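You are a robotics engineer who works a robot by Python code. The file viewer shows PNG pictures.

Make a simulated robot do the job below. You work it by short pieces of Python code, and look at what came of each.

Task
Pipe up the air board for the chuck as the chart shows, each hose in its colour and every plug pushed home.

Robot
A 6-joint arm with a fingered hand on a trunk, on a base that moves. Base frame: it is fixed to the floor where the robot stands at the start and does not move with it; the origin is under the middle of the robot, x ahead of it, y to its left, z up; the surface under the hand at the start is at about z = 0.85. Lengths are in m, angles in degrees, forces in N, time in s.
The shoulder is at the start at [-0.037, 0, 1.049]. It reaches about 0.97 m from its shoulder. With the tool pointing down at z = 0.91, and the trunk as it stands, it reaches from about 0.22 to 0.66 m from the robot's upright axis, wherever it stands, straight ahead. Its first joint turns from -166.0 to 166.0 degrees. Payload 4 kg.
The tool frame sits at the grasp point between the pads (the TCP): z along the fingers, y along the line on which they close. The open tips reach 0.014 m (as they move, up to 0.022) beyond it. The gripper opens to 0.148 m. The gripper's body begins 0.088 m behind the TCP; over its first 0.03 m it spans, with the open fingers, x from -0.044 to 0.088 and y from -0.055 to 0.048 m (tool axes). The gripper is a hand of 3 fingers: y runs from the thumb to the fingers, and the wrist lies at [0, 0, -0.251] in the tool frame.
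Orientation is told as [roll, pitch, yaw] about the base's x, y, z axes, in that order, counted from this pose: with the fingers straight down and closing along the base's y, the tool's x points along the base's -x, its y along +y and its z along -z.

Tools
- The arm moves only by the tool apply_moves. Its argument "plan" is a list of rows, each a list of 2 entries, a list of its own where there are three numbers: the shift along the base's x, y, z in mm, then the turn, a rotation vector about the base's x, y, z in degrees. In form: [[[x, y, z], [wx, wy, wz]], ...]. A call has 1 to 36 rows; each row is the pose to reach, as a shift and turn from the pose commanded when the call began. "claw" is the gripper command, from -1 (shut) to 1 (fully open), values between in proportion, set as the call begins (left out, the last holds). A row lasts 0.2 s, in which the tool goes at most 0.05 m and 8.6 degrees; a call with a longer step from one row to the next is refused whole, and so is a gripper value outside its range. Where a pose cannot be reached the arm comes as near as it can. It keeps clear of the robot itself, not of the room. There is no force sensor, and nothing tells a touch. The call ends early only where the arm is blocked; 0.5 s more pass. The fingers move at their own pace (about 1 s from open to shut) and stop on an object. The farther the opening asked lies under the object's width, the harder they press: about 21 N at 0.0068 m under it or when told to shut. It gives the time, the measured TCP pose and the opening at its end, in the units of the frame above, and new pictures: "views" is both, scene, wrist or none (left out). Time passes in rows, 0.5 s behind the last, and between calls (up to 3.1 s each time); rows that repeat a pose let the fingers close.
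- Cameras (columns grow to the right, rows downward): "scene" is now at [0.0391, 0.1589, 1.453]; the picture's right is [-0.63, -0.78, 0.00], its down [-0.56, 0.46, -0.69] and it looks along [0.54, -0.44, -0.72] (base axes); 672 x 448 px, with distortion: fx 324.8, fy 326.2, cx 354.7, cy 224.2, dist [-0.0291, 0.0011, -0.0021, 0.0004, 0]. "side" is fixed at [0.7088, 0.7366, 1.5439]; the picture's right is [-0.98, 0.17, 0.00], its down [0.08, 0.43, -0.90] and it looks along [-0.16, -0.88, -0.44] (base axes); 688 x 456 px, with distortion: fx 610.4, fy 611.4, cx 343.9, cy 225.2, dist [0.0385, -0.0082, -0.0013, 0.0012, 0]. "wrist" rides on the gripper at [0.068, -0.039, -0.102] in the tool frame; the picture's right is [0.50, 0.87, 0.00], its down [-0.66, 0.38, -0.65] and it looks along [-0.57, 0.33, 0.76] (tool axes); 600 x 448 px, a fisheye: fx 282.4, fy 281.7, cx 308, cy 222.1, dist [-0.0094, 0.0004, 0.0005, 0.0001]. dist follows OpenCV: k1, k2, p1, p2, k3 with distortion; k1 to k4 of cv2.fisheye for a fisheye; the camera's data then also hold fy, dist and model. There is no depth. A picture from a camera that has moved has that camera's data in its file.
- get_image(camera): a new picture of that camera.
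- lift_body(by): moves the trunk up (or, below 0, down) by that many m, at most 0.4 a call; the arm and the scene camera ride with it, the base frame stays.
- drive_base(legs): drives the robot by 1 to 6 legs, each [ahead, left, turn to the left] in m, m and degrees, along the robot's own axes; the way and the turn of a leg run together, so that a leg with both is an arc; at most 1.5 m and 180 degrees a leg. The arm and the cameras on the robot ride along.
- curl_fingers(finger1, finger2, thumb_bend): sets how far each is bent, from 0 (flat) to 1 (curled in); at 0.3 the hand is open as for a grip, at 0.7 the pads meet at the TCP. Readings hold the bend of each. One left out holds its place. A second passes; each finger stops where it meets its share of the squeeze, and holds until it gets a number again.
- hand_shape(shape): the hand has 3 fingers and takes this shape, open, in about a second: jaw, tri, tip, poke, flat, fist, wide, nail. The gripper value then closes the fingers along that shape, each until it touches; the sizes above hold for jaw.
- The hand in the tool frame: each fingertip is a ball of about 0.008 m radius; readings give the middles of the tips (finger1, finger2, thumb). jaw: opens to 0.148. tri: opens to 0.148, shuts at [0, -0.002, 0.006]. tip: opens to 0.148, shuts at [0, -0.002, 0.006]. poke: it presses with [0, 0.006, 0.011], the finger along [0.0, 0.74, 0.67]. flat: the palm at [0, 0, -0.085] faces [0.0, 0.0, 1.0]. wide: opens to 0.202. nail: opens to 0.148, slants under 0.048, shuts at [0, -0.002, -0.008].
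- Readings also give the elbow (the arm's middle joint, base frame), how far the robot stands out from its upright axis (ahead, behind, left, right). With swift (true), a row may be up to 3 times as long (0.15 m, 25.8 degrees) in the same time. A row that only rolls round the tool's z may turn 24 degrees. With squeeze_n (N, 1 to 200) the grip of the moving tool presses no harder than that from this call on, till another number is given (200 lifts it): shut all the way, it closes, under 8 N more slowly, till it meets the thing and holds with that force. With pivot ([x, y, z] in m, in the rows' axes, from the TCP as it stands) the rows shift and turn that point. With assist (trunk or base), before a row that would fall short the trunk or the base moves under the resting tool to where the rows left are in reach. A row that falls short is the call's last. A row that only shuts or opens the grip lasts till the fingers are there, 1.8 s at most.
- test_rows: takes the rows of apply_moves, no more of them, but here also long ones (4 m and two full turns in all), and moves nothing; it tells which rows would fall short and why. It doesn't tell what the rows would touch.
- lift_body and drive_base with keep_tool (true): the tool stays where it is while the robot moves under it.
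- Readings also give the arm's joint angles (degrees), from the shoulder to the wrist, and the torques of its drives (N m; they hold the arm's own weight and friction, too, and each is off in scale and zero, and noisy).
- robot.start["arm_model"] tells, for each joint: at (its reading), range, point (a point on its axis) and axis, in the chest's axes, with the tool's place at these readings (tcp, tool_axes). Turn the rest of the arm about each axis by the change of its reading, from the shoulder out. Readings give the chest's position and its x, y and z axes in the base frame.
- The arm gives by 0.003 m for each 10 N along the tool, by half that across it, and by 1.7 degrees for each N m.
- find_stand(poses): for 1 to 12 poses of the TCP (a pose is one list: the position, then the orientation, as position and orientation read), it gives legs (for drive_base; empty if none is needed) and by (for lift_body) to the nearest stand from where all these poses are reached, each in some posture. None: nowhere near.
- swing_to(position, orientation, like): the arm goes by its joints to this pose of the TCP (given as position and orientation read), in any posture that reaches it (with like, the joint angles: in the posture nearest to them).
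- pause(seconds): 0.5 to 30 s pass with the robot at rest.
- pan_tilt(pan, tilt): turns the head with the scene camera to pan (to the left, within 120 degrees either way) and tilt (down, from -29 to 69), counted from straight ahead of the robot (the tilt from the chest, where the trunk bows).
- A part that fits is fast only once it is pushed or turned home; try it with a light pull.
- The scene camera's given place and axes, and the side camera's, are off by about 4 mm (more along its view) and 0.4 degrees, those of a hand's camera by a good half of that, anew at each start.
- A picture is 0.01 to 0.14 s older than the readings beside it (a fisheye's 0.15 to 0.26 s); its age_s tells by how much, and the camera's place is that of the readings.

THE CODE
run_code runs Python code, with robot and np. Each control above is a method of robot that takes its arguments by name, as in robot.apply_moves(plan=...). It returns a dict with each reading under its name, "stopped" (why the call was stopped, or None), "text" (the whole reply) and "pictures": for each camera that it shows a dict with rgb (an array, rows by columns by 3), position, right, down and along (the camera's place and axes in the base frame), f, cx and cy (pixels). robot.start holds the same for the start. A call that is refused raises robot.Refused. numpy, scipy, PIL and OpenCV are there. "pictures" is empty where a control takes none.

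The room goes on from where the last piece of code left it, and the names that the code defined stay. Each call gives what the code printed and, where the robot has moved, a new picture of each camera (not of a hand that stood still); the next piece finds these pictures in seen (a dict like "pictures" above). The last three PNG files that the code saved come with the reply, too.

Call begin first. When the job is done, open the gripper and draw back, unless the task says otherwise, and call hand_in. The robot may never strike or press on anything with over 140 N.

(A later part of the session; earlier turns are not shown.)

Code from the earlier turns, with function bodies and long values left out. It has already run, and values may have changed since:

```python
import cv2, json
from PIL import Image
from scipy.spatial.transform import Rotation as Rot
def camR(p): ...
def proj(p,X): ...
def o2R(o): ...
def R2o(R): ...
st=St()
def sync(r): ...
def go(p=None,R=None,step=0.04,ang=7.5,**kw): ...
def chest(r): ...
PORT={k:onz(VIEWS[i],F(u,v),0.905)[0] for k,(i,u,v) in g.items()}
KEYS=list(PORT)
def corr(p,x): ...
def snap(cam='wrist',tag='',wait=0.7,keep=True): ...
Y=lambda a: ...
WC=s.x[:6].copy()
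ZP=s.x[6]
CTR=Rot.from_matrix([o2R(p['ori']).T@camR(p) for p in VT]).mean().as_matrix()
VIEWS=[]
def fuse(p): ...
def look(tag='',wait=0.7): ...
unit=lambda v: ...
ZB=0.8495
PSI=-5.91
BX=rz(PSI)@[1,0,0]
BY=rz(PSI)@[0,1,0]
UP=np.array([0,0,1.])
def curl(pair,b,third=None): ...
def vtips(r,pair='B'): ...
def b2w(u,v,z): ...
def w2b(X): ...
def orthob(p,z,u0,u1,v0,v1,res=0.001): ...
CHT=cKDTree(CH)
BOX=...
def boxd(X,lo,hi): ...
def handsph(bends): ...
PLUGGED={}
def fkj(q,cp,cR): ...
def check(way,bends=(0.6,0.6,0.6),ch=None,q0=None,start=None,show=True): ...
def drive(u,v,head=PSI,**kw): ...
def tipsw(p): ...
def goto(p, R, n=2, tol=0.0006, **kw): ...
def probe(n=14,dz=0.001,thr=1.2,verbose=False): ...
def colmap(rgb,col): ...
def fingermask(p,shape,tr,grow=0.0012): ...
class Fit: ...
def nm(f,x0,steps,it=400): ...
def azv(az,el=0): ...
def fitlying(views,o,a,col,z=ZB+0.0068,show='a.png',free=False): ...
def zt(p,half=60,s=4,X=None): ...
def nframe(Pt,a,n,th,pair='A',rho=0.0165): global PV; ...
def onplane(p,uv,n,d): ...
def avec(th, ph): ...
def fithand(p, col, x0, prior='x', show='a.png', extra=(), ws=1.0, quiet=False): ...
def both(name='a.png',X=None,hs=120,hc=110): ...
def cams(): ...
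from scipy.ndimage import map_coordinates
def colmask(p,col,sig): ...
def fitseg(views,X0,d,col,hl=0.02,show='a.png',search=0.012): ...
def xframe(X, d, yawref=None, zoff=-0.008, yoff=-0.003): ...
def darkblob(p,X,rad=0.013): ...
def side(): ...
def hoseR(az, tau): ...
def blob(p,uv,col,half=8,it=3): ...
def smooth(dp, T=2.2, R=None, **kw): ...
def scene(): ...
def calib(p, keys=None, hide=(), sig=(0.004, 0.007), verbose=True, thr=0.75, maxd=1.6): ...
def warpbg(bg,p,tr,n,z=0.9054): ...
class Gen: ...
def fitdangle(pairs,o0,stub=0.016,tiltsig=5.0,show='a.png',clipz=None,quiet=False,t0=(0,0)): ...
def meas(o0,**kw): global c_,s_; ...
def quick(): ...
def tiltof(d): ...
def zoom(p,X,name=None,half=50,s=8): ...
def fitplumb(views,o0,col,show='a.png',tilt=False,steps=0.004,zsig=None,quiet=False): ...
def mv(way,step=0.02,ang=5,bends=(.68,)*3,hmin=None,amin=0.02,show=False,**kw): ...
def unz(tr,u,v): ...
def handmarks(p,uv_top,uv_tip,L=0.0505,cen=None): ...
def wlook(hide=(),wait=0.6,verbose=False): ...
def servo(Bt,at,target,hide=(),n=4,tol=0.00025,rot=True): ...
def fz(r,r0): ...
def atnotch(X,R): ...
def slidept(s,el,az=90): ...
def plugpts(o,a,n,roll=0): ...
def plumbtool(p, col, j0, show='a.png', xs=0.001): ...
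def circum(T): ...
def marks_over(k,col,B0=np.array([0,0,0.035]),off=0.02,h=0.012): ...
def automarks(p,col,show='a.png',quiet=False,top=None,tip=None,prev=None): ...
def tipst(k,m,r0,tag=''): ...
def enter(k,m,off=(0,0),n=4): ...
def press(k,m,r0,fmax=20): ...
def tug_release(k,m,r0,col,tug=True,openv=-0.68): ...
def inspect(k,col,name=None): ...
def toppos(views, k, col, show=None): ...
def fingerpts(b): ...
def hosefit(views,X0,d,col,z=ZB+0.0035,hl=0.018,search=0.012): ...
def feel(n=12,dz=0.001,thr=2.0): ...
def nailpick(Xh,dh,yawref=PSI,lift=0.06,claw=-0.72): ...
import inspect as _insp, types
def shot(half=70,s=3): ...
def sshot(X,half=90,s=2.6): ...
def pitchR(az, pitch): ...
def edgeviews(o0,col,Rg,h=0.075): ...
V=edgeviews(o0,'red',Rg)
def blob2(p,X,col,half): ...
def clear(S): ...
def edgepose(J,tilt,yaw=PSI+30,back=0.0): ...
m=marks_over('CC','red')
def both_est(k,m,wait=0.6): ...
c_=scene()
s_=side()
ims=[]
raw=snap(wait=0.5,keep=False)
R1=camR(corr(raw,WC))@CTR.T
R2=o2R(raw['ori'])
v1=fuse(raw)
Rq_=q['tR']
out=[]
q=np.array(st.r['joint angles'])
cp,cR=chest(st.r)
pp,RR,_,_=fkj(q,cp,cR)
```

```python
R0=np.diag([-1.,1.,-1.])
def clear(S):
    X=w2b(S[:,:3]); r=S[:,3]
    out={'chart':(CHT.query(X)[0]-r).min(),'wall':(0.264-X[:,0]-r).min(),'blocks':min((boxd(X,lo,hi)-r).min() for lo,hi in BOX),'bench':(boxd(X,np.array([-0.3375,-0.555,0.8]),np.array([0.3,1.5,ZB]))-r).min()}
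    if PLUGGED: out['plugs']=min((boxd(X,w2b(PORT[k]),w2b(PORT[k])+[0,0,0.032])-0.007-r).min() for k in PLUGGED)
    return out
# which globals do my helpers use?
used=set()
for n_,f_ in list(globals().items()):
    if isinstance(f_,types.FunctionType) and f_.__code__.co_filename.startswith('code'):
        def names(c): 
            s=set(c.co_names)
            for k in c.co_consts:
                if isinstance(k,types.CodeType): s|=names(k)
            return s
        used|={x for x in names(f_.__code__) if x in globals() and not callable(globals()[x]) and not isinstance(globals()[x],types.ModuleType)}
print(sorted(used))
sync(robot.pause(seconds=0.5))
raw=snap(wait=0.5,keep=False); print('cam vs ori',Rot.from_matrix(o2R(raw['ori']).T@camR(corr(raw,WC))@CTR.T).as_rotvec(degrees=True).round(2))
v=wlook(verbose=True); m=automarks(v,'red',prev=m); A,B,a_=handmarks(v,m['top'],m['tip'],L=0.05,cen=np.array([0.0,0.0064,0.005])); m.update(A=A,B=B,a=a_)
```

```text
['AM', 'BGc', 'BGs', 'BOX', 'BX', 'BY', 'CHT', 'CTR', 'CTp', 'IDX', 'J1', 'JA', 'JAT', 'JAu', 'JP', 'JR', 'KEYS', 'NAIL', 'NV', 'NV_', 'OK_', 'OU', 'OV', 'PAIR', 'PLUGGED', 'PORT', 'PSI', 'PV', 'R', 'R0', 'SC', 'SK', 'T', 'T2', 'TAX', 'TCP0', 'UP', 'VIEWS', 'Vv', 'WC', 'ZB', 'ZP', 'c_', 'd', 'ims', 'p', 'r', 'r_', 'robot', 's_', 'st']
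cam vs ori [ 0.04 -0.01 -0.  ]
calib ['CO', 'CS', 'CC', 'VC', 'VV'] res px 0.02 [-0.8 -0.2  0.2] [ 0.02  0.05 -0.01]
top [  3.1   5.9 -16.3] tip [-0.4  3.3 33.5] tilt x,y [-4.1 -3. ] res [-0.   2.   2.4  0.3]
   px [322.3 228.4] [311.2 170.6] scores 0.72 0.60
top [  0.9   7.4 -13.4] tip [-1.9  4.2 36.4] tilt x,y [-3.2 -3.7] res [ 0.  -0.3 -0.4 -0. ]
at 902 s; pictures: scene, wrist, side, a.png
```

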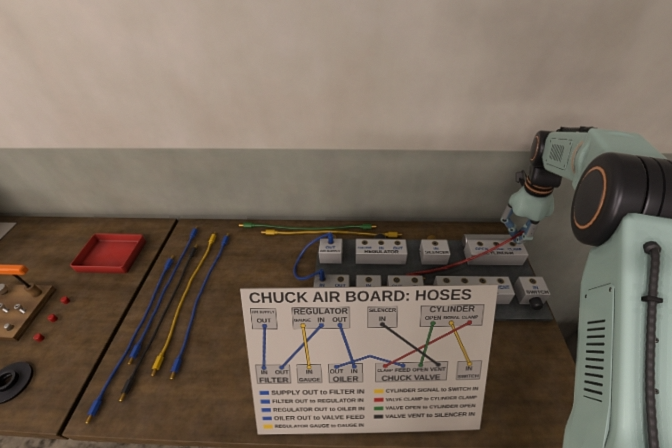

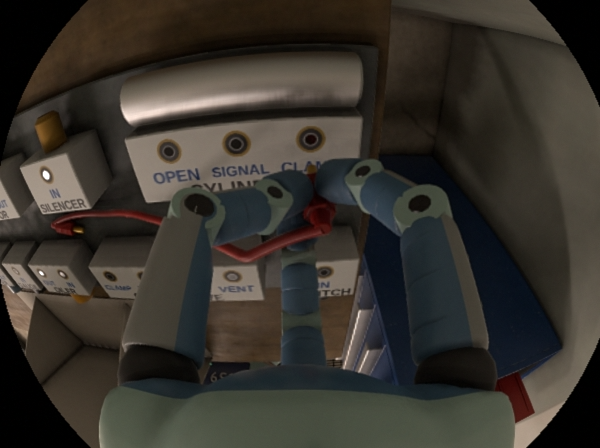

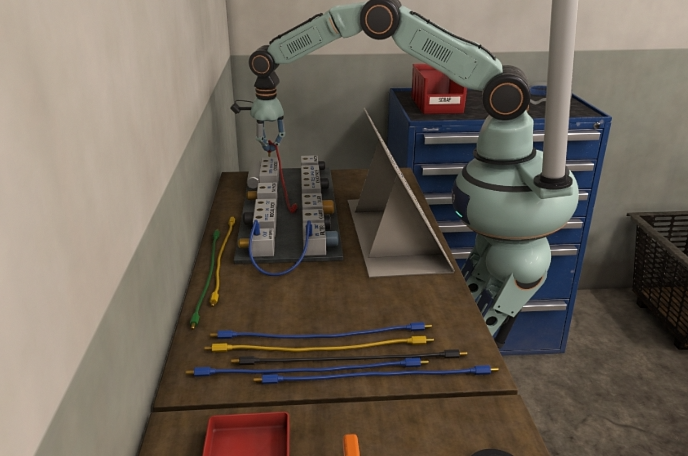

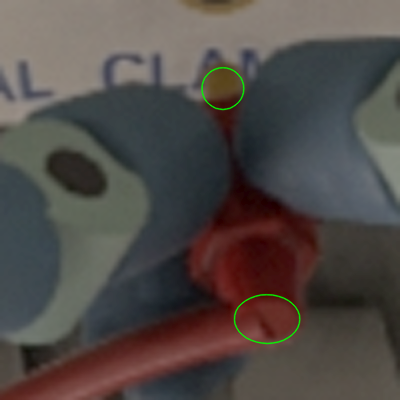

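```python
def wlook(hide=(),wait=0.6,verbose=False):
    v=look(wait=wait); VIEWS.pop(); q=calib(v,hide=hide,sig=(0.0007,0.0015),thr=0.78,verbose=verbose,maxd=0.3)
    return q if np.linalg.norm(q['tp']-v['tp'])<0.003 else v
ok,r0,v=enter('CC',m); print(ok,vtips(st.r,'A').tolist())
ims=[zt(v,50,4)]
if ok:
    v,e,Fv=press('CC',m,r0); print(vtips(st.r,'A').tolist()); ims.append(zt(v,50,4))
s_=side()
Image.fromarray(np.hstack(ims+[zoom(s_,PORT['CC']+[0,0,0.015],half=20,s=10)[0]])).save('a.png')
```

```text
tip-port [-13.61   0.75  13.98] tilt [0.  0.7]
  tip-port [-0.8  -1.07  4.64] tilt [ 0.  -0.3]
  tip-port [-0.95  0.95  4.22] tilt [-0.  -0.1]
  tip-port [ 0.51 -0.66  3.51] tilt [-0.  -0.2]
  tip-port [0.5  0.4  3.53] tilt [-0.1 -0.2]
enter [([0.4, 0.8, 1.7], 0), ([0.4, 0.8, 0.7], np.float64(-0.7)), ([1.5, 0.7, 0.5], np.float64(0.4)), ([2.2, 1.0, 0.7], np.float64(3.7)), ([2.4, 0.9, 0.4], np.float64(6.3))]
False [[12.0, 5.7, 6.1], [-9.7, 0.9, 3.9], [-0.4, -5.6, 3.4]]
at 912 s; pictures: scene, wrist, side, a.png
```

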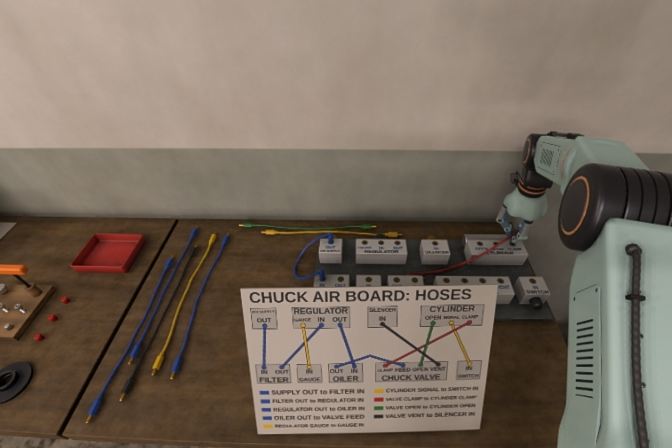

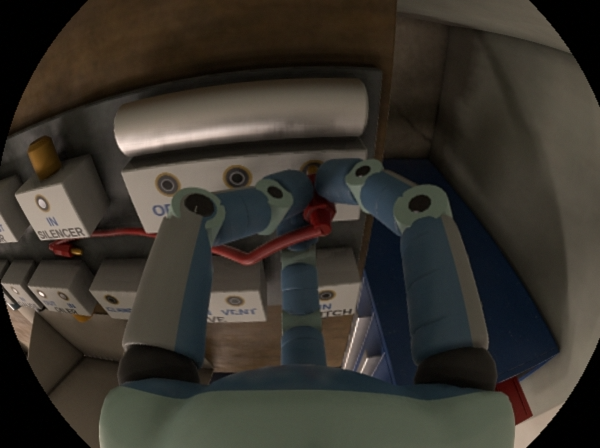

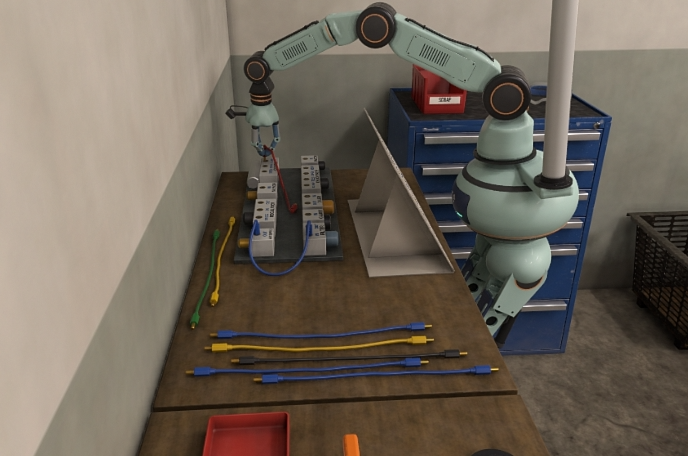

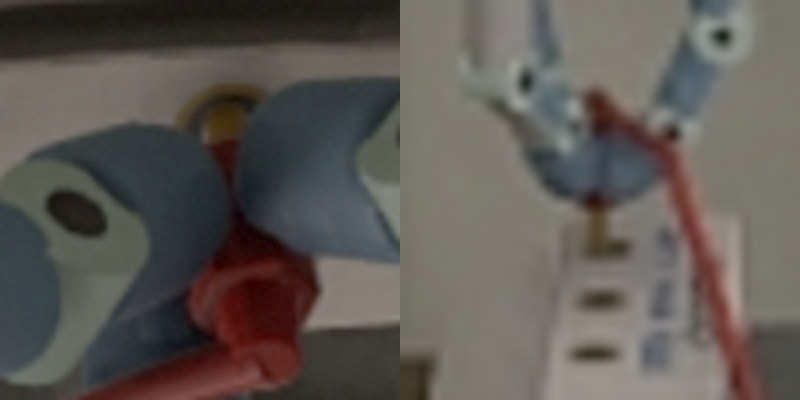

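```python
SPI=[(0,0),(0,0),(0,0),(-.7,0),(-.7,-.7),(0,-.8),(.7,-.7),(.8,0),(.7,.7),(0,.8),(-.7,.7),(-1.4,0),(-1.2,-1.2),(0,-1.5),(1.2,-1.2),(1.5,0),(1.2,1.2),(0,1.5),(-1.2,1.2)]
def wiggle(k,m,r0,n=19):
    log=[]; v,e,Fv=tipst(k,m,r0)
    for i in range(n):
        if e[2]<-1.6: break
        d=np.clip((np.array(SPI[i])-e[:2])*0.7,-1.2,1.2); dz=np.clip((Fv[2]-2.0)*0.3,-1.0,1.5)
        go(st.p+(d[0]*BX+d[1]*BY+dz*UP)/1000,quiet=True); v,e,Fv=tipst(k,m,r0); log.append((e.round(1).tolist(),float(round(Fv[2],1))))
    print('wiggle',log); return e[2]<-1.6,v,e,Fv
ok,v,e,Fv=wiggle('CC',m,r0); print(ok,vtips(st.r,'A').tolist())
s_=side()
Image.fromarray(np.hstack([zt(v,50,4),zoom(s_,PORT['CC']+[0,0,0.015],half=20,s=10)[0]])).save('a.png')
```

```text
wiggle [([1.5, 0.3, 0.3], 5.8), ([-0.9, -0.1, -0.3], 3.6), ([-1.0, 0.0, -0.3], 2.4), ([-1.5, 0.0, -1.3], 0.6), ([-1.3, -0.0, -1.3], 0.2), ([-0.9, -0.7, -1.5], 2.8), ([-0.2, -0.3, -1.6], 2.2)]
True [[10.7, 6.8, 6.1], [-12.0, 0.0, 3.9], [-0.4, -5.6, 3.4]]
at 918 s; pictures: scene, wrist, side, a.png
```

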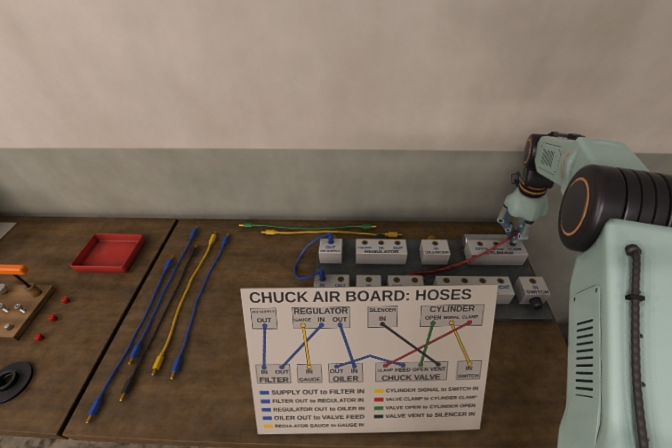

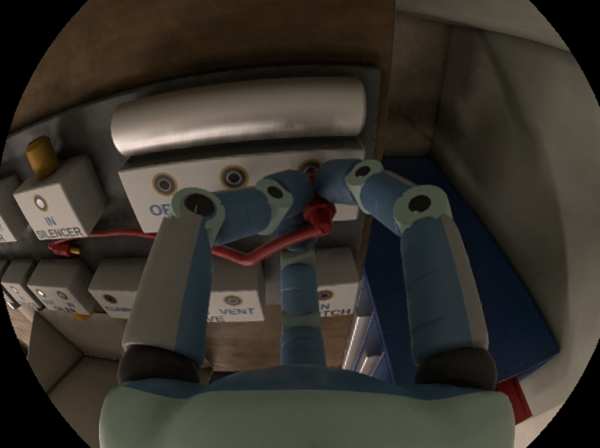

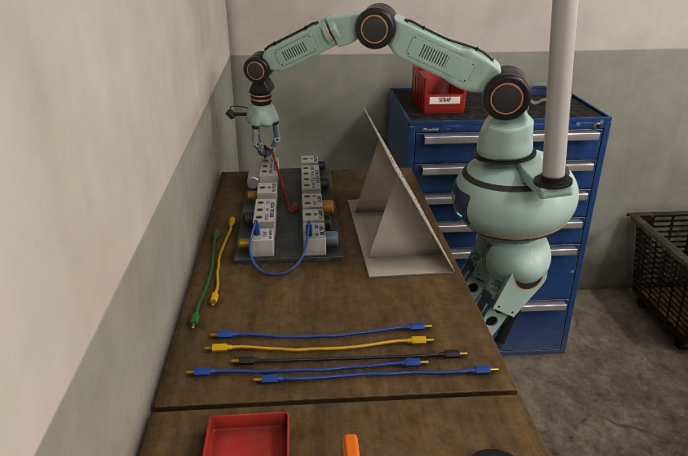

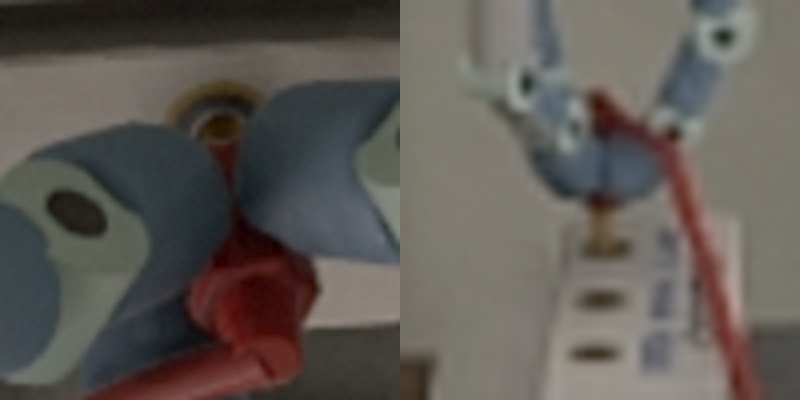

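```python
def press2(k,m,r0,off=(0,0),fmax=19,step=0.002,n=18):
    log=[]; d=np.zeros(2)
    for i in range(n):
        go(st.p+(d[0]*BX+d[1]*BY)/1000-[0,0,step],quiet=True); v,e,Fv=tipst(k,m,r0); log.append((float(round(e[2],1)),float(round(Fv[2],1)),e[:2].round(1).tolist()))
        d=np.clip((np.array(off)-e[:2])*0.5,-0.7,0.7)
        if Fv[2]>fmax or e[2]<-20: break
    print('press',log,'open',st.r['opening']); return v,e,Fv
v,e,Fv=press2('CC',m,r0,off=(-0.9,0)); print(vtips(st.r,'A').tolist())
s_=side()
Image.fromarray(np.hstack([zt(v,50,4),zoom(s_,PORT['CC']+[0,0,0.015],half=20,s=10)[0]])).save('a.png')
```

```text
press [(-1.7, 4.0, [-0.3, -0.6]), (-2.3, 7.7, [-0.2, -0.3]), (-2.1, 9.4, [0.8, -0.4]), (-6.9, 2.8, [1.2, -0.5]), (-7.7, 3.9, [1.3, -0.4]), (-10.2, 7.0, [-1.3, -0.2]), (-10.1, 9.6, [0.3, -0.1]), (-11.3, 11.8, [-0.4, -0.6]), (-14.6, 10.2, [-0.7, -0.2]), (-16.2, 10.9, [-0.8, -0.0]), (-16.3, 13.4, [-0.7, 0.0]), (-16.7, 18.2, [-0.8, 0.1]), (-17.3, 20.9, [-0.2, 0.3])] open 0.0084
[[10.7, 6.8, 6.1], [-11.0, -0.8, 4.0], [-0.1, -4.9, 2.9]]
at 931 s; pictures: scene, wrist, side, a.png
```

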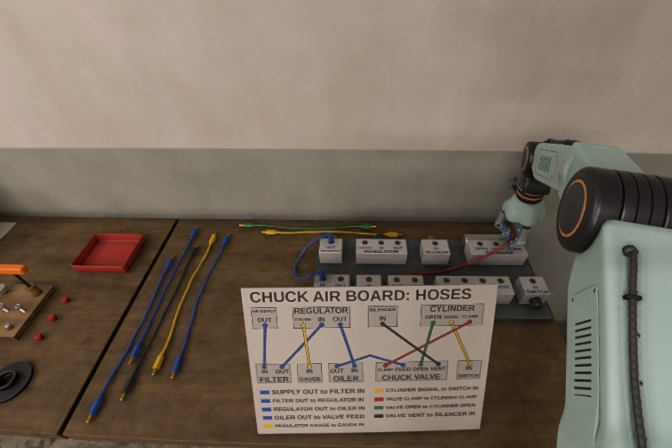

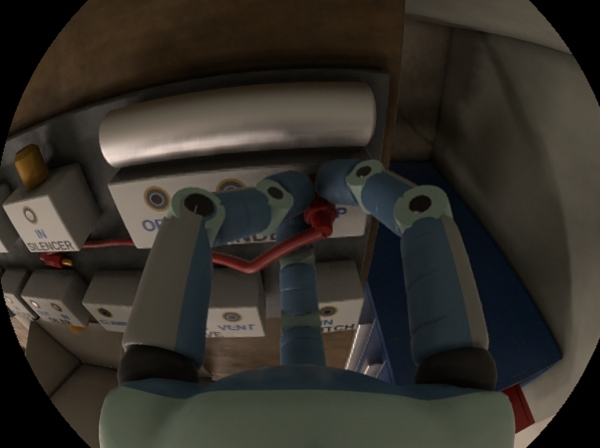

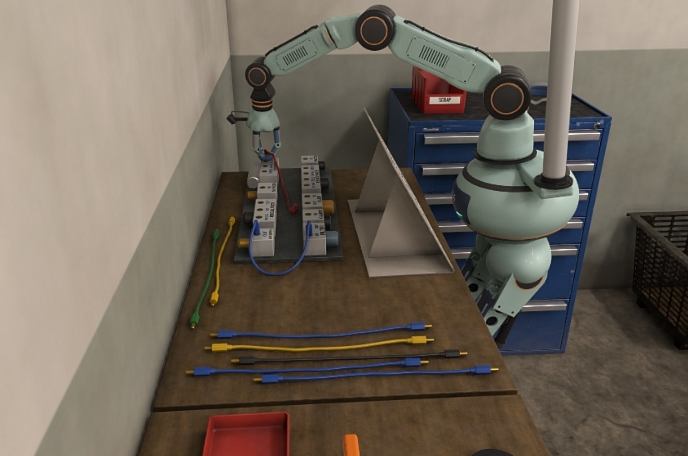

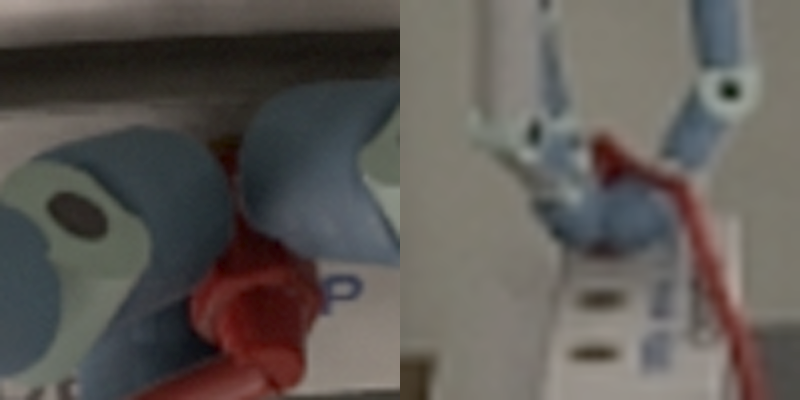

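```python
tug_release('CC',m,r0,'red')
go(claw=-0.5,quiet=True)
mv([(b2w(0.06,-0.44,1.0),Y(-180))],bends=(.6,)*3,show=True); a1=wlook()
mv([(b2w(0.07,-0.40,0.99),Y(-156))],bends=(.6,)*3); a2=wlook(); s_=side(); c_=scene()
im=toppos([a1,a2],'CC','red'); Image.fromarray(im).save('a.png')
```

```text
tug [(-16.4, 9.1), (-16.3, 4.9), (-15.7, 3.4), (-15.4, 1.2), (-15.5, -2.5), (-15.5, -5.6), (-16.8, 14.7)]
end [15. 38.  0. 78.  2. 59. 69.] e 0.0000 marg [147.  69.  59. 162.  52.  71.] min|J6| 59 jump 5 arm {} hand {'plugs': 22}
CC gap mm -0.5 lean -1.0 1.1
at 946 s; pictures: scene, wrist, side, a.png
```

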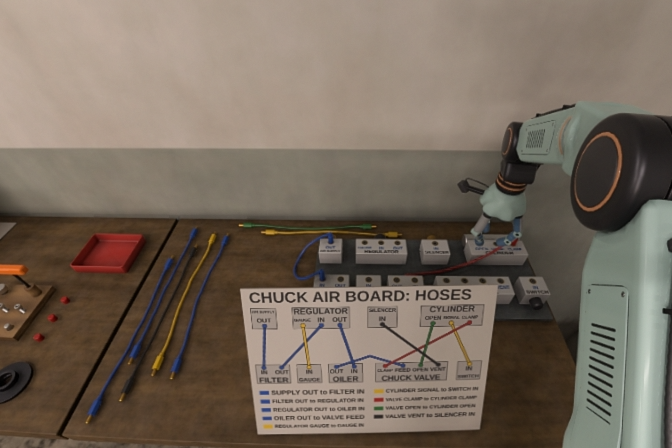

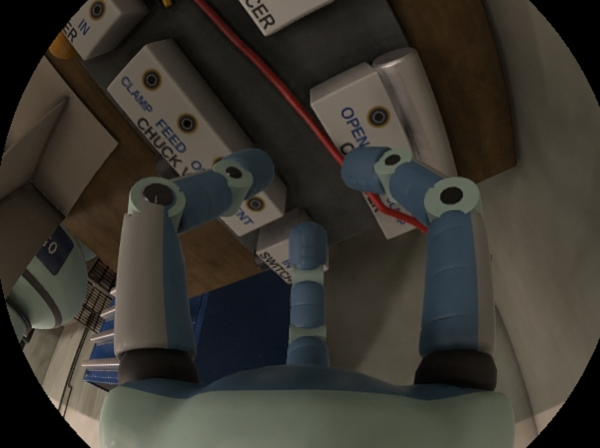

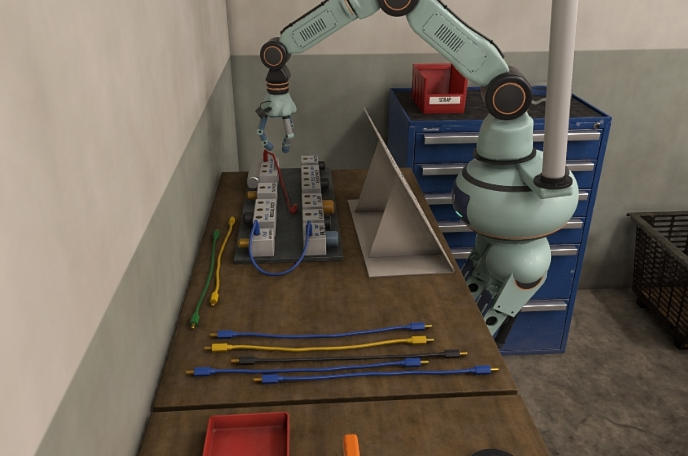

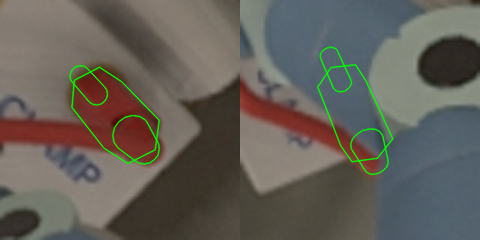

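```python
print(BOX)
def handocc(p):
    # mask of the hand in a picture
    H,W=p['rgb'].shape[:2]; M=np.zeros((H,W),np.uint8)
    S=handsph(p.get('bend',st.r['bend'])); tp,tR=(p['tp'],p['tR']) if 'tp' in p else (st.p,st.R)
    for s in S[:-2] if p['model']=='fisheye' else S:
        X=tp+tR@s[:3]; d=np.linalg.norm(X-p['position'])
        if d<s[3]*1.3 or (X-p['position'])@p['along']<0: continue
        q=proj(p,X)[0]; cv2.circle(M,(int(q[0]),int(q[1])),int(np.arcsin(min(0.9,(s[3]+0.002)/d))*p['f']),1,-1)
    return M
def floorz(X):
    B=w2b(X); z=np.where((B[:,0]>-0.07)&(B[:,0]<0.165)&(B[:,1]<0.06)&(B[:,1]>-0.55),0.86,ZB)
    for lo,hi in BOX:
        k=(B[:,0]>lo[0])&(B[:,0]<hi[0])&(B[:,1]>lo[1])&(B[:,1]<hi[1]); z=np.where(k,np.maximum(z,hi[2]),z)
    return z
def trace(views,X0,d0,col,n=16,ds=0.01,beam=250,show='a.png',w=None):
    Ls=[]
    for p in views:
        L=np.clip(colmap(p['rgb'],col)*0.5+0.5,0,1).astype(np.float32); sg=max(0.7,0.0022/np.linalg.norm(p['position']-X0)*p['f'])
        L=cv2.GaussianBlur(L,(0,0),sg); L=np.where(handocc(p)>0,0.35,L/max(0.3,np.percentile(L[L>0.15],90) if (L>0.15).any() else 1)); Ls.append(L)
    w=w or [1.0 if p['model']=='fisheye' else 0.6 for p in views]
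    def sc(X): return sum(k*map_coordinates(L,proj(p,X)[:,::-1].T,order=1,cval=0.35) for k,p,L in zip(w,views,Ls))
    P=np.array(X0,float)[None,None]; D=unit(d0)[None]; S=np.zeros(1); rng=np.random.default_rng(0)
    for i in range(n):
        K=2500 if i==0 else 30; N=len(S); dn=rng.normal(size=(N,K,3))*(0.6 if i==0 else 0.16)*rng.choice([0.5,1,2.2],size=(N,K,1)); Dn=D[:,None]+dn; Dn/=np.linalg.norm(Dn,axis=-1,keepdims=True)
        Xn=(P[:,-1][:,None]+ds*Dn).reshape(-1,3); ang=np.arccos(np.clip((Dn*D[:,None]).sum(-1),-1,1)).ravel()
        s=np.repeat(S,K)+sc(Xn)-(0.1 if i==0 else 1.5)*np.where(ang<0.3,ang**2,0.6*ang-0.09)-300*np.clip(floorz(Xn)+0.002-Xn[:,2],0,None)*0.5
        o=np.argsort(-s); key=np.round(Xn[o]/0.0012).astype(int); _,u=np.unique(key,axis=0,return_index=True); o=o[np.sort(u)[:beam]]
        P=np.concatenate([P[o//K],Xn[o][:,None]],1); D=Dn.reshape(-1,3)[o]; S=s[o]
    C=P[0]; ims=[]
    for p in views:
        uv=proj(p,C); hf=int(np.clip(np.ptp(uv,axis=0).max()*0.6+8,25,220)); im,tr=zoom(p,C[len(C)//2],half=hf,s=180/hf)
        for q in (uv-tr[:2]+.5)*tr[2]-.5: cv2.circle(im,(int(q[0]),int(q[1])),2,(0,255,0),-1)
        ims.append(im[:359,:359])
    if show: Image.fromarray(np.hstack(ims)).save(show)
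    print('trace',[tuple(int(round(x)) for x in b) for b in w2b(C)[::2]*1000],'score %.2f'%(S[0]/n/sum(w))); return C
c2=calib(c_,sig=(0.005,0.01),thr=0.6,verbose=False)
C_=trace([a1,a2,s_,c2],PORT['CC']+[0,0,0.0345],azv(PSI+115,-10),'red',n=24)
```

```text
[(array([-0.037, -0.063,  0.85 ]), array([0.013 , 0.019 , 0.9054])), (array([-0.037, -0.141,  0.85 ]), array([ 0.013 , -0.083 ,  0.9054])), (array([-0.037, -0.243,  0.85 ]), array([ 0.013 , -0.161 ,  0.9054])), (array([-0.037, -0.456,  0.85 ]), array([ 0.013 , -0.278 ,  0.9054])), (array([-0.037, -0.54 ,  0.85 ]), array([ 0.013 , -0.483 ,  0.9054])), (array([ 0.083, -0.042,  0.85 ]), array([0.133 , 0.018 , 0.9054])), (array([ 0.083, -0.214,  0.85 ]), array([ 0.133 , -0.08  ,  0.9054])), (array([ 0.083, -0.327,  0.85 ]), array([ 0.133 , -0.257 ,  0.9054])), (array([ 0.083, -0.531,  0.85 ]), array([ 0.162 , -0.384 ,  0.9054])), (array([-0.075, -0.555,  0.85 ]), array([0.175, 0.03 , 0.86 ])), (array([-0.068, -0.54 ,  0.85 ]), array([-0.037,  0.   ,  0.897])), (array([ 0.133, -0.33 ,  0.85 ]), array([0.165, 0.   , 0.897]))]
trace [(120, -501, 940), (121, -498, 920), (119, -514, 909), (119, -531, 899), (117, -534, 879), (115, -543, 862), (117, -561, 854), (120, -581, 853), (125, -599, 859), (128, -617, 866), (128, -637, 869), (129, -657, 868), (130, -677, 866)] score 0.34
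at 946 s; pictures: a.png
```

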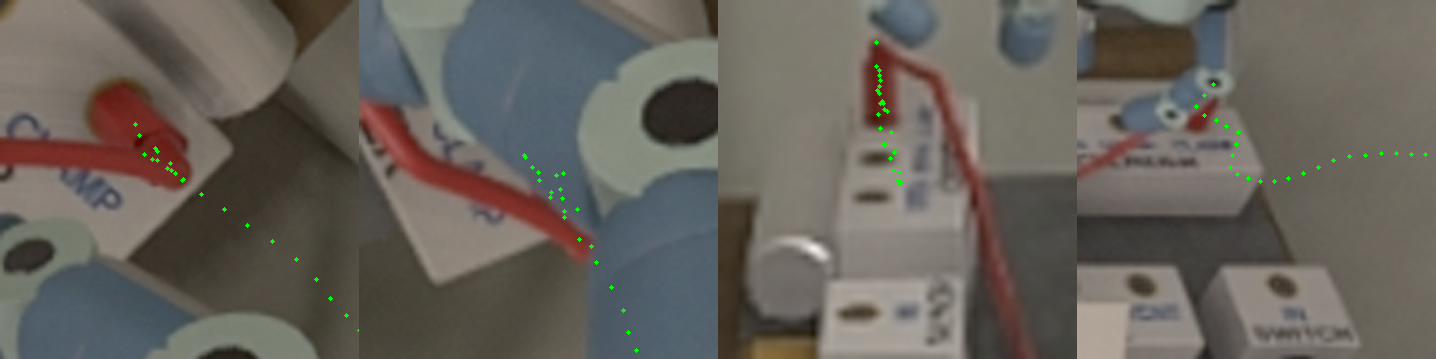

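```python
src=_insp.getsource(trace).replace("(0.6 if i==0 else 0.16)*rng.choice([0.5,1,2.2],size=(N,K,1))","(0.18 if i==0 else 0.16)*rng.choice([0.5,1,2.2],size=(N,K,1))").replace("        o=np.argsort(-s);","        for k_ in PLUGGED: s-=3*((np.linalg.norm((Xn-PORT[k_])[:,:2],axis=1)<0.007+0.35*np.clip(ZP+0.03-Xn[:,2],0,0.02))&(Xn[:,2]<ZP+0.029))\n        o=np.argsort(-s);")
exec(src)
C_=trace([a1,a2,s_,c2],PORT['CC']+[0,0,0.0345],azv(PSI+115,-10),'red',n=24)
```

```text
trace [(120, -501, 940), (110, -484, 938), (97, -469, 936), (91, -453, 926), (85, -437, 916), (80, -420, 907), (76, -402, 898), (72, -385, 888), (68, -367, 882), (64, -348, 876), (60, -329, 870), (57, -310, 868), (54, -290, 866)] score 0.67
at 946 s; pictures: a.png
```

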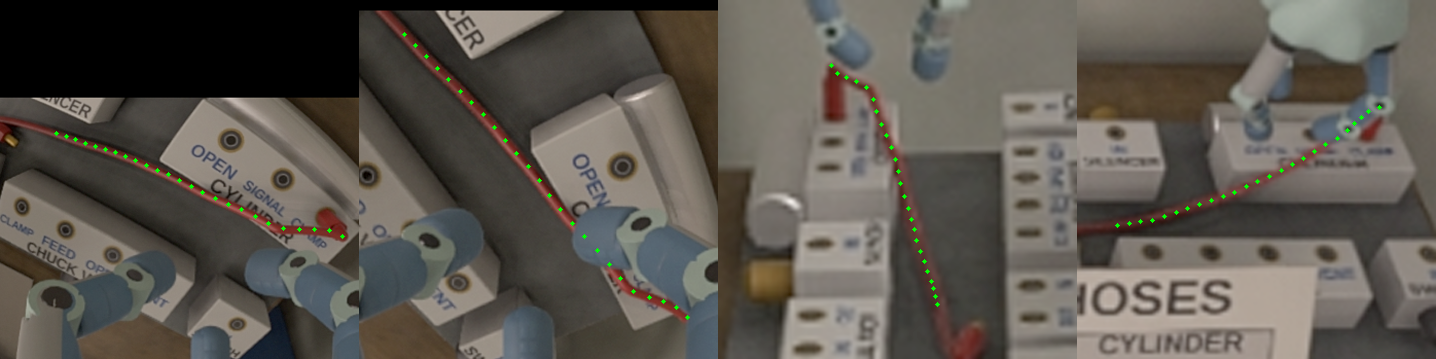

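```python
r_=curl('A',0.58,0.0); print(vtips(r_,'A').tolist())
def scoop(X,az,b=0.58,low=0.008,hm=None):
    Rs=Y(az+90+PSI); p_=atnotch(X-[0,0,low],Rs)
    mv([(p_+[0,0,0.05],Rs)],bends=(b,b,0.3),step=0.02,ang=7); goto(p_+[0,0,0.05],Rs,n=1)
    mv([(st.p-[0,0,0.05],st.R)],bends=(b,b,0.3),step=0.01,show=True,hmin=hm); a=look(wait=0.5); ims=[zt(a,80,2.5,X=st.p)]
    curl('A',0.71); a=look(wait=0.5); ims.append(zt(a,80,2.5,X=st.p)); print(vtips(st.r,'A').tolist())
    go(st.p+[0,0,low+0.012]+0.01*azv(az+PSI),step=0.008,quiet=True); a=look(wait=0.5); ims.append(zt(a,80,2.5,X=st.p))
    return Rs,np.hstack(ims)
Rs,im=scoop(C_[3],120); Image.fromarray(im).save('a.png')
```

```text
[[28.1, 16.1, 5.7], [-28.1, 16.2, 5.6], [-0.2, -88.7, -1.4]]
end [17. 51.  0. 65.  2. 58. 43.] e 0.0000 marg [147.  67.  62. 162.  54. 129.] min|J6| 58 jump 2 arm {} hand {'blocks': 6, 'plugs': 16}
[[7.1, 4.3, 6.4], [-8.0, 3.0, 4.4], [-0.2, -111.6, -15.1]]
at 955 s; pictures: scene, wrist, side, a.png
```

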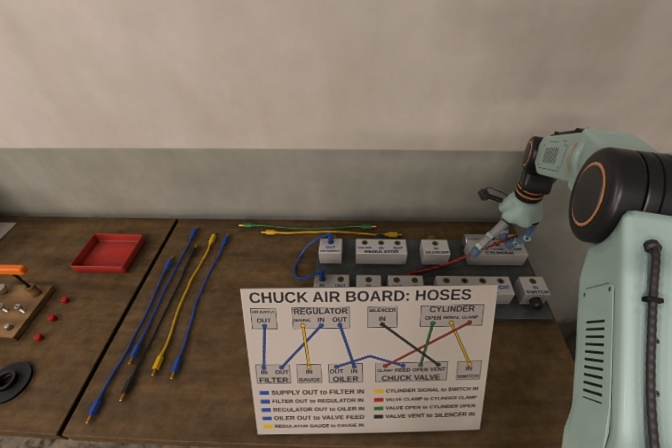

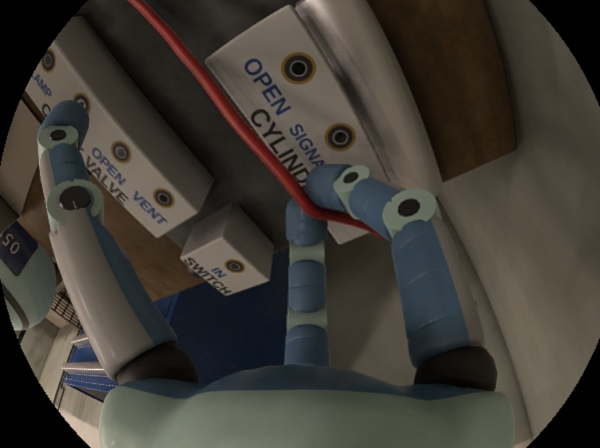

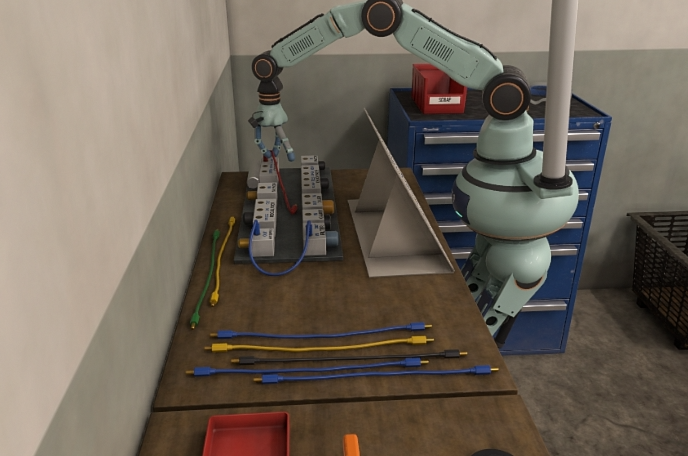

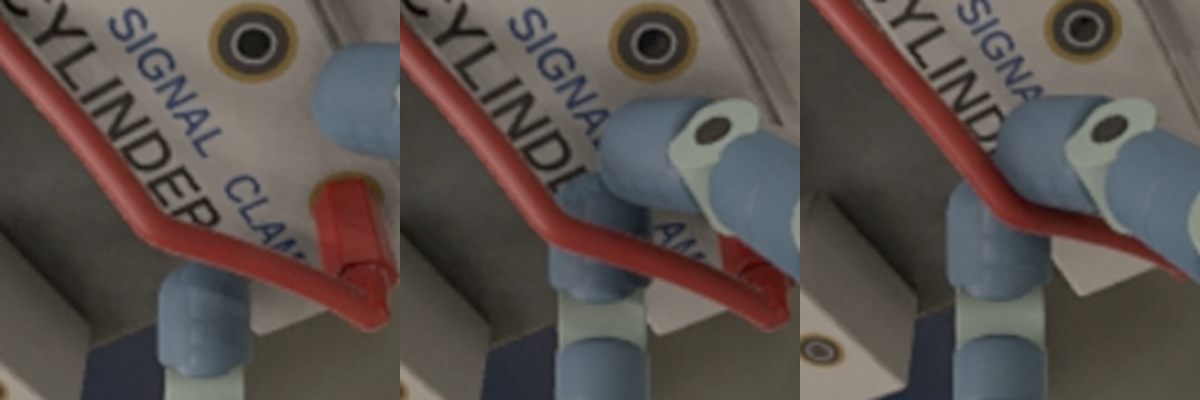

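```python
J1=PORT['CC']+[0,0,0.0345]
def slideout(az,el=25,s1=0.285,s0=0.07,az0=None,el0=15,show=True):
    az0=az if az0 is None else az0; way=[]
    for t in np.linspace(0,1,5):
        a_=az0+(az-az0)*t; R_=Y(a_+90+PSI); way.append((atnotch(slidept(s0+(s1-s0)*t,el0+(el-el0)*min(1,2*t),a_),R_),R_))
    mv(way,bends=(.7,.7,.3),step=0.008,show=show); return R_
Rs=slideout(108,25,0.27,az0=115)
a=look(wait=1.5); s_=side(); c_=scene()
Image.fromarray(np.hstack([zt(a,90,2.4,X=st.p),zoom(s_,st.p,half=54,s=4)[0],zoom(c_,st.p,half=54,s=4)[0]])).save('a.png')
```

```text
end [-3. 29.  0. 84. -0. 61. 76.] e 0.0000 marg [149.  71.  63. 162.  54.  96.] min|J6| 57 jump 4 arm {} hand {'blocks': 30}
at 964 s; pictures: scene, wrist, side, a.png
```

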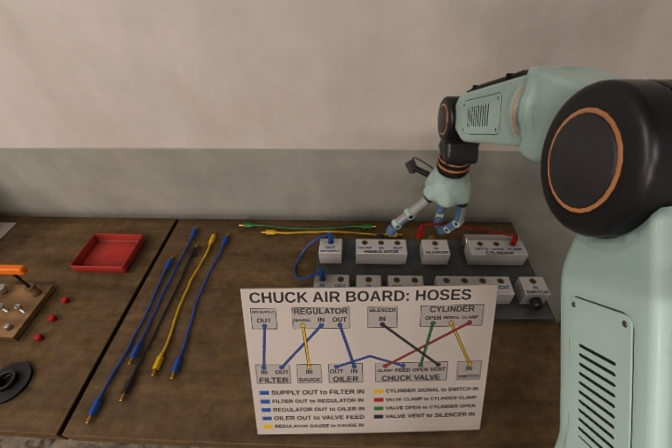

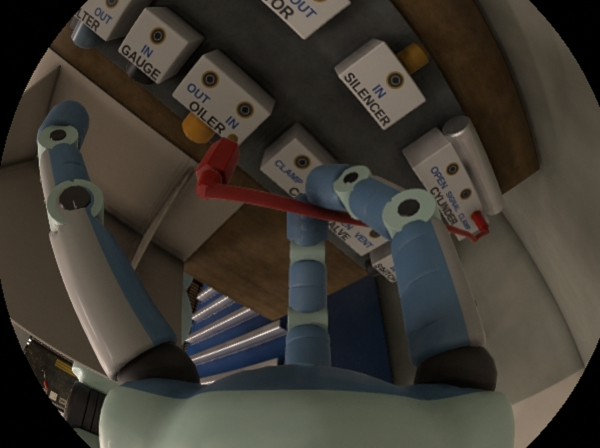

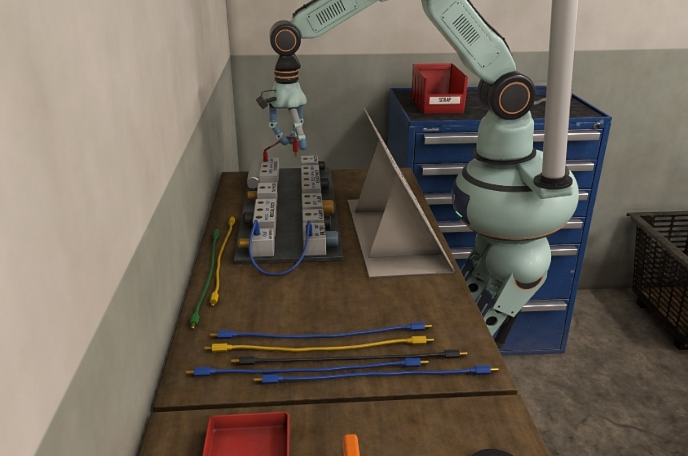

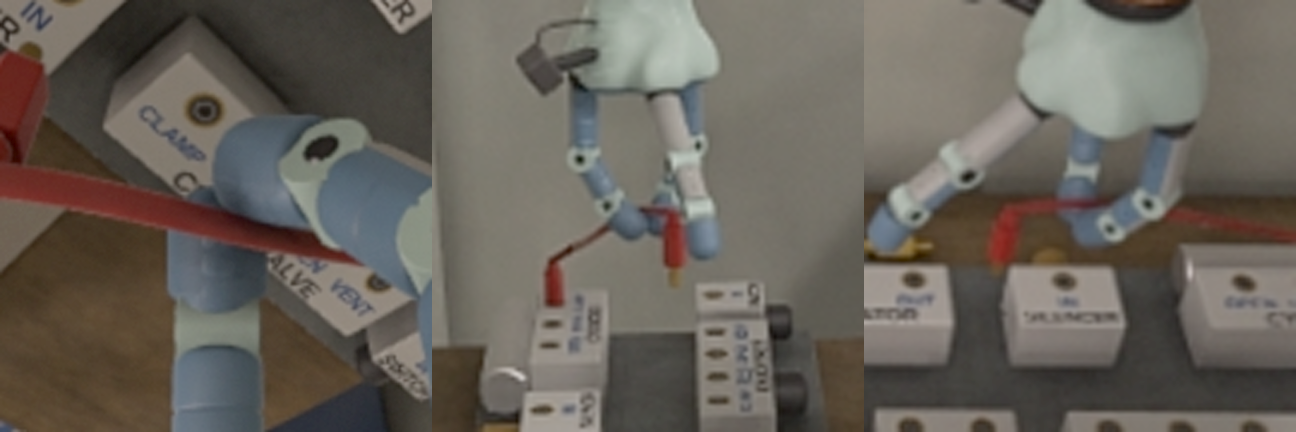

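```python
SL=dict(s=0.27,el=25,az=108)
def slideto(s=None,az=None,yawoff=0.0,wait=1.2):
    if s is not None: SL['s']=s
    if az is not None: SL['az']=az
    R_=Y(SL['az']+90+PSI+yawoff); p_=atnotch(slidept(SL['s'],SL['el'],SL['az']),R_)
    smooth(p_-st.p,max(1.0,np.linalg.norm(p_-st.p)/0.012,np.degrees(Rot.from_matrix(R_@st.R.T).magnitude())/12),R=R_); return look(wait=wait)
t0,i0=plumbtool(a,'red',[0,-0.042,-0.012],show=None)
a=slideto(0.288); t1,i1=plumbtool(a,'red',t0+[0,0.018,0],show=None)
a=look(wait=0.9); t2,i2=plumbtool(a,'red',t1,show=None)
Image.fromarray(np.hstack([i0,i1,i2])).save('a.png')
```

```text
top in tool [ -1.3 -44.  -19.1] roll 39 score 1427
top in tool [ -1.  -24.1 -20.9] roll 49 score 1516
top in tool [ -1.2 -24.1 -20.8] roll 50 score 1516
at 968 s; pictures: scene, wrist, side, a.png
```

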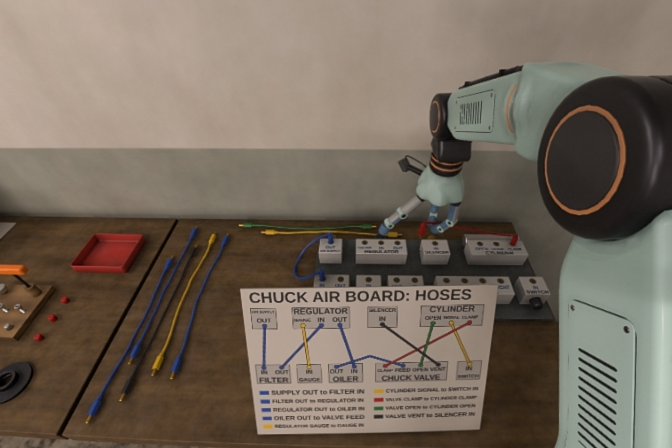

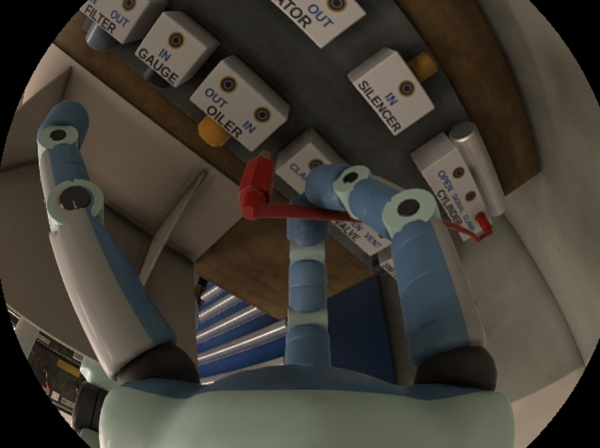

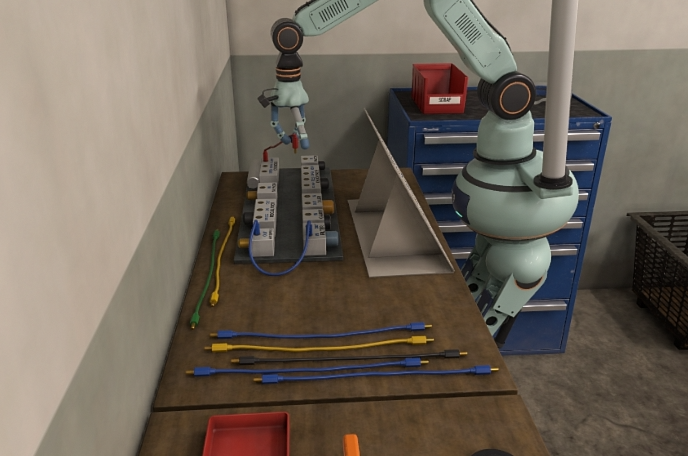

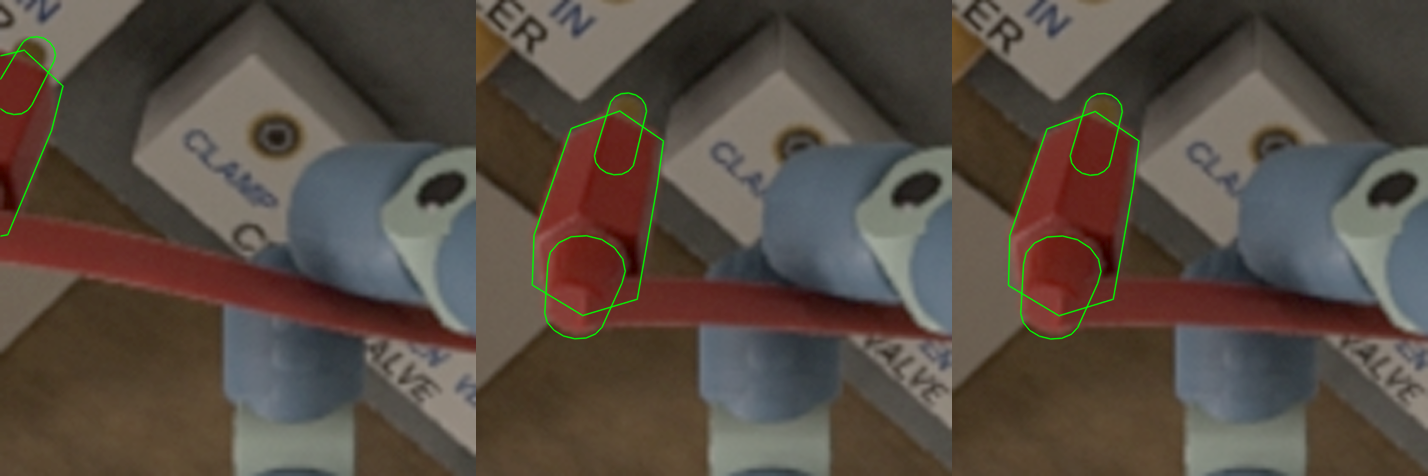

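```python
curl('A',None,0.45)
R_=Y(126+90+PSI); check([(atnotch(slidept(0.288,25,126),R_),R_)],bends=(.7,.7,.45))
a=slideto(az=126,wait=2); t1,i1=plumbtool(a,'red',t1,show=None)
a=look(wait=1.5); t2,i2=plumbtool(a,'red',t1,show=None)
Image.fromarray(np.hstack([i1,i2])).save('a.png')
```

```text
end [ -0.  18.   0. 102.  -0.  54.  56.] e 0.0000 marg [161.  93.  45. 164.  56. 102.] min|J6| 54 jump 7 arm {} hand {}
top in tool [ -1.  -23.7 -24.2] roll 47 score 1658
top in tool [ -1.  -23.7 -24.1] roll 47 score 1657
at 980 s; pictures: scene, wrist, side, a.png
```

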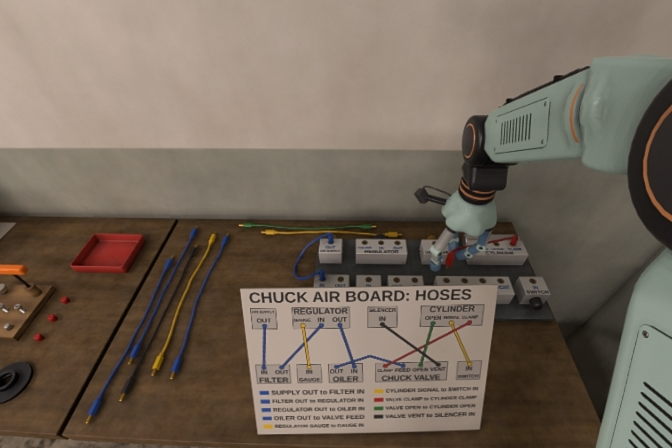

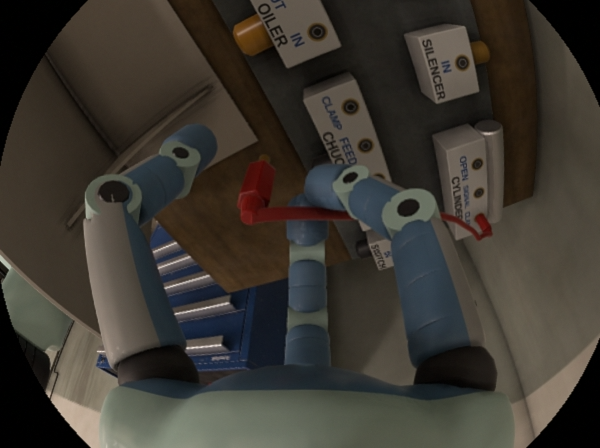

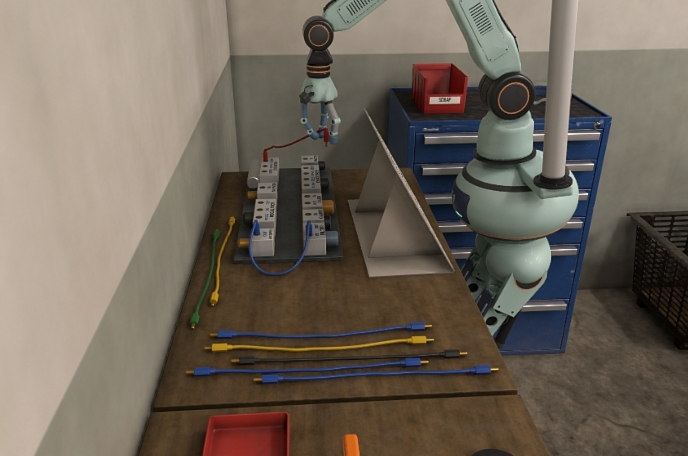

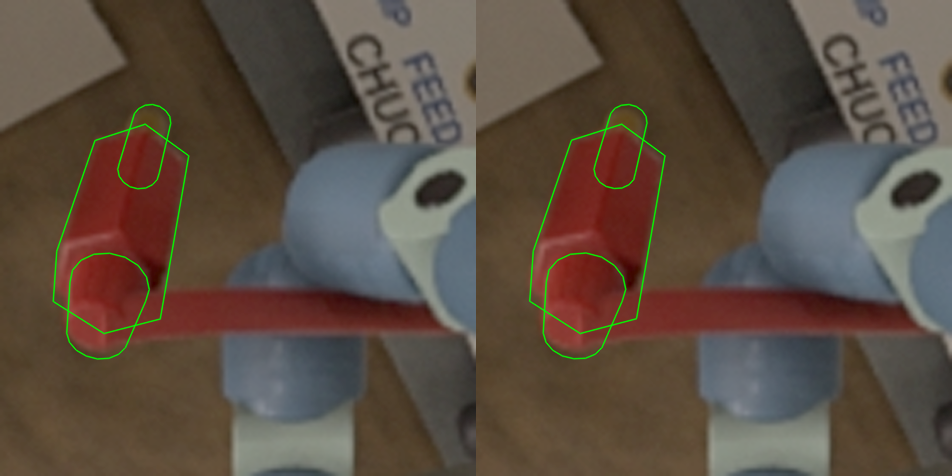

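```python
f_=a['rgb'].astype(float); s_sum=f_.sum(2)+25
print(((f_[...,0]-f_[...,1])/s_sum)[186,238:280].round(2)); print(f_[186,238:280].sum(1))
```

```text
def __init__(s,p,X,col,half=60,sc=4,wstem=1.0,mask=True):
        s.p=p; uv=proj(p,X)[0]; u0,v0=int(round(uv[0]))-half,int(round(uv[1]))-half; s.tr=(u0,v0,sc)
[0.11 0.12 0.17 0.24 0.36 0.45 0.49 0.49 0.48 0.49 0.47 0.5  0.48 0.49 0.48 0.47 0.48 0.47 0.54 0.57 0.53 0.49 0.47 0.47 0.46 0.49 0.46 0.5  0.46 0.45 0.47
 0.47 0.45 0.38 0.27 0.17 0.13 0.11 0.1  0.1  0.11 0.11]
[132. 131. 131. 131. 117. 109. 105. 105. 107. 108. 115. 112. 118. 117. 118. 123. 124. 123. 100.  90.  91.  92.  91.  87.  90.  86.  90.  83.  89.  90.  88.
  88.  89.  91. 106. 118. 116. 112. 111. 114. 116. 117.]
at 980 s; pictures: none, as the robot has not moved
```

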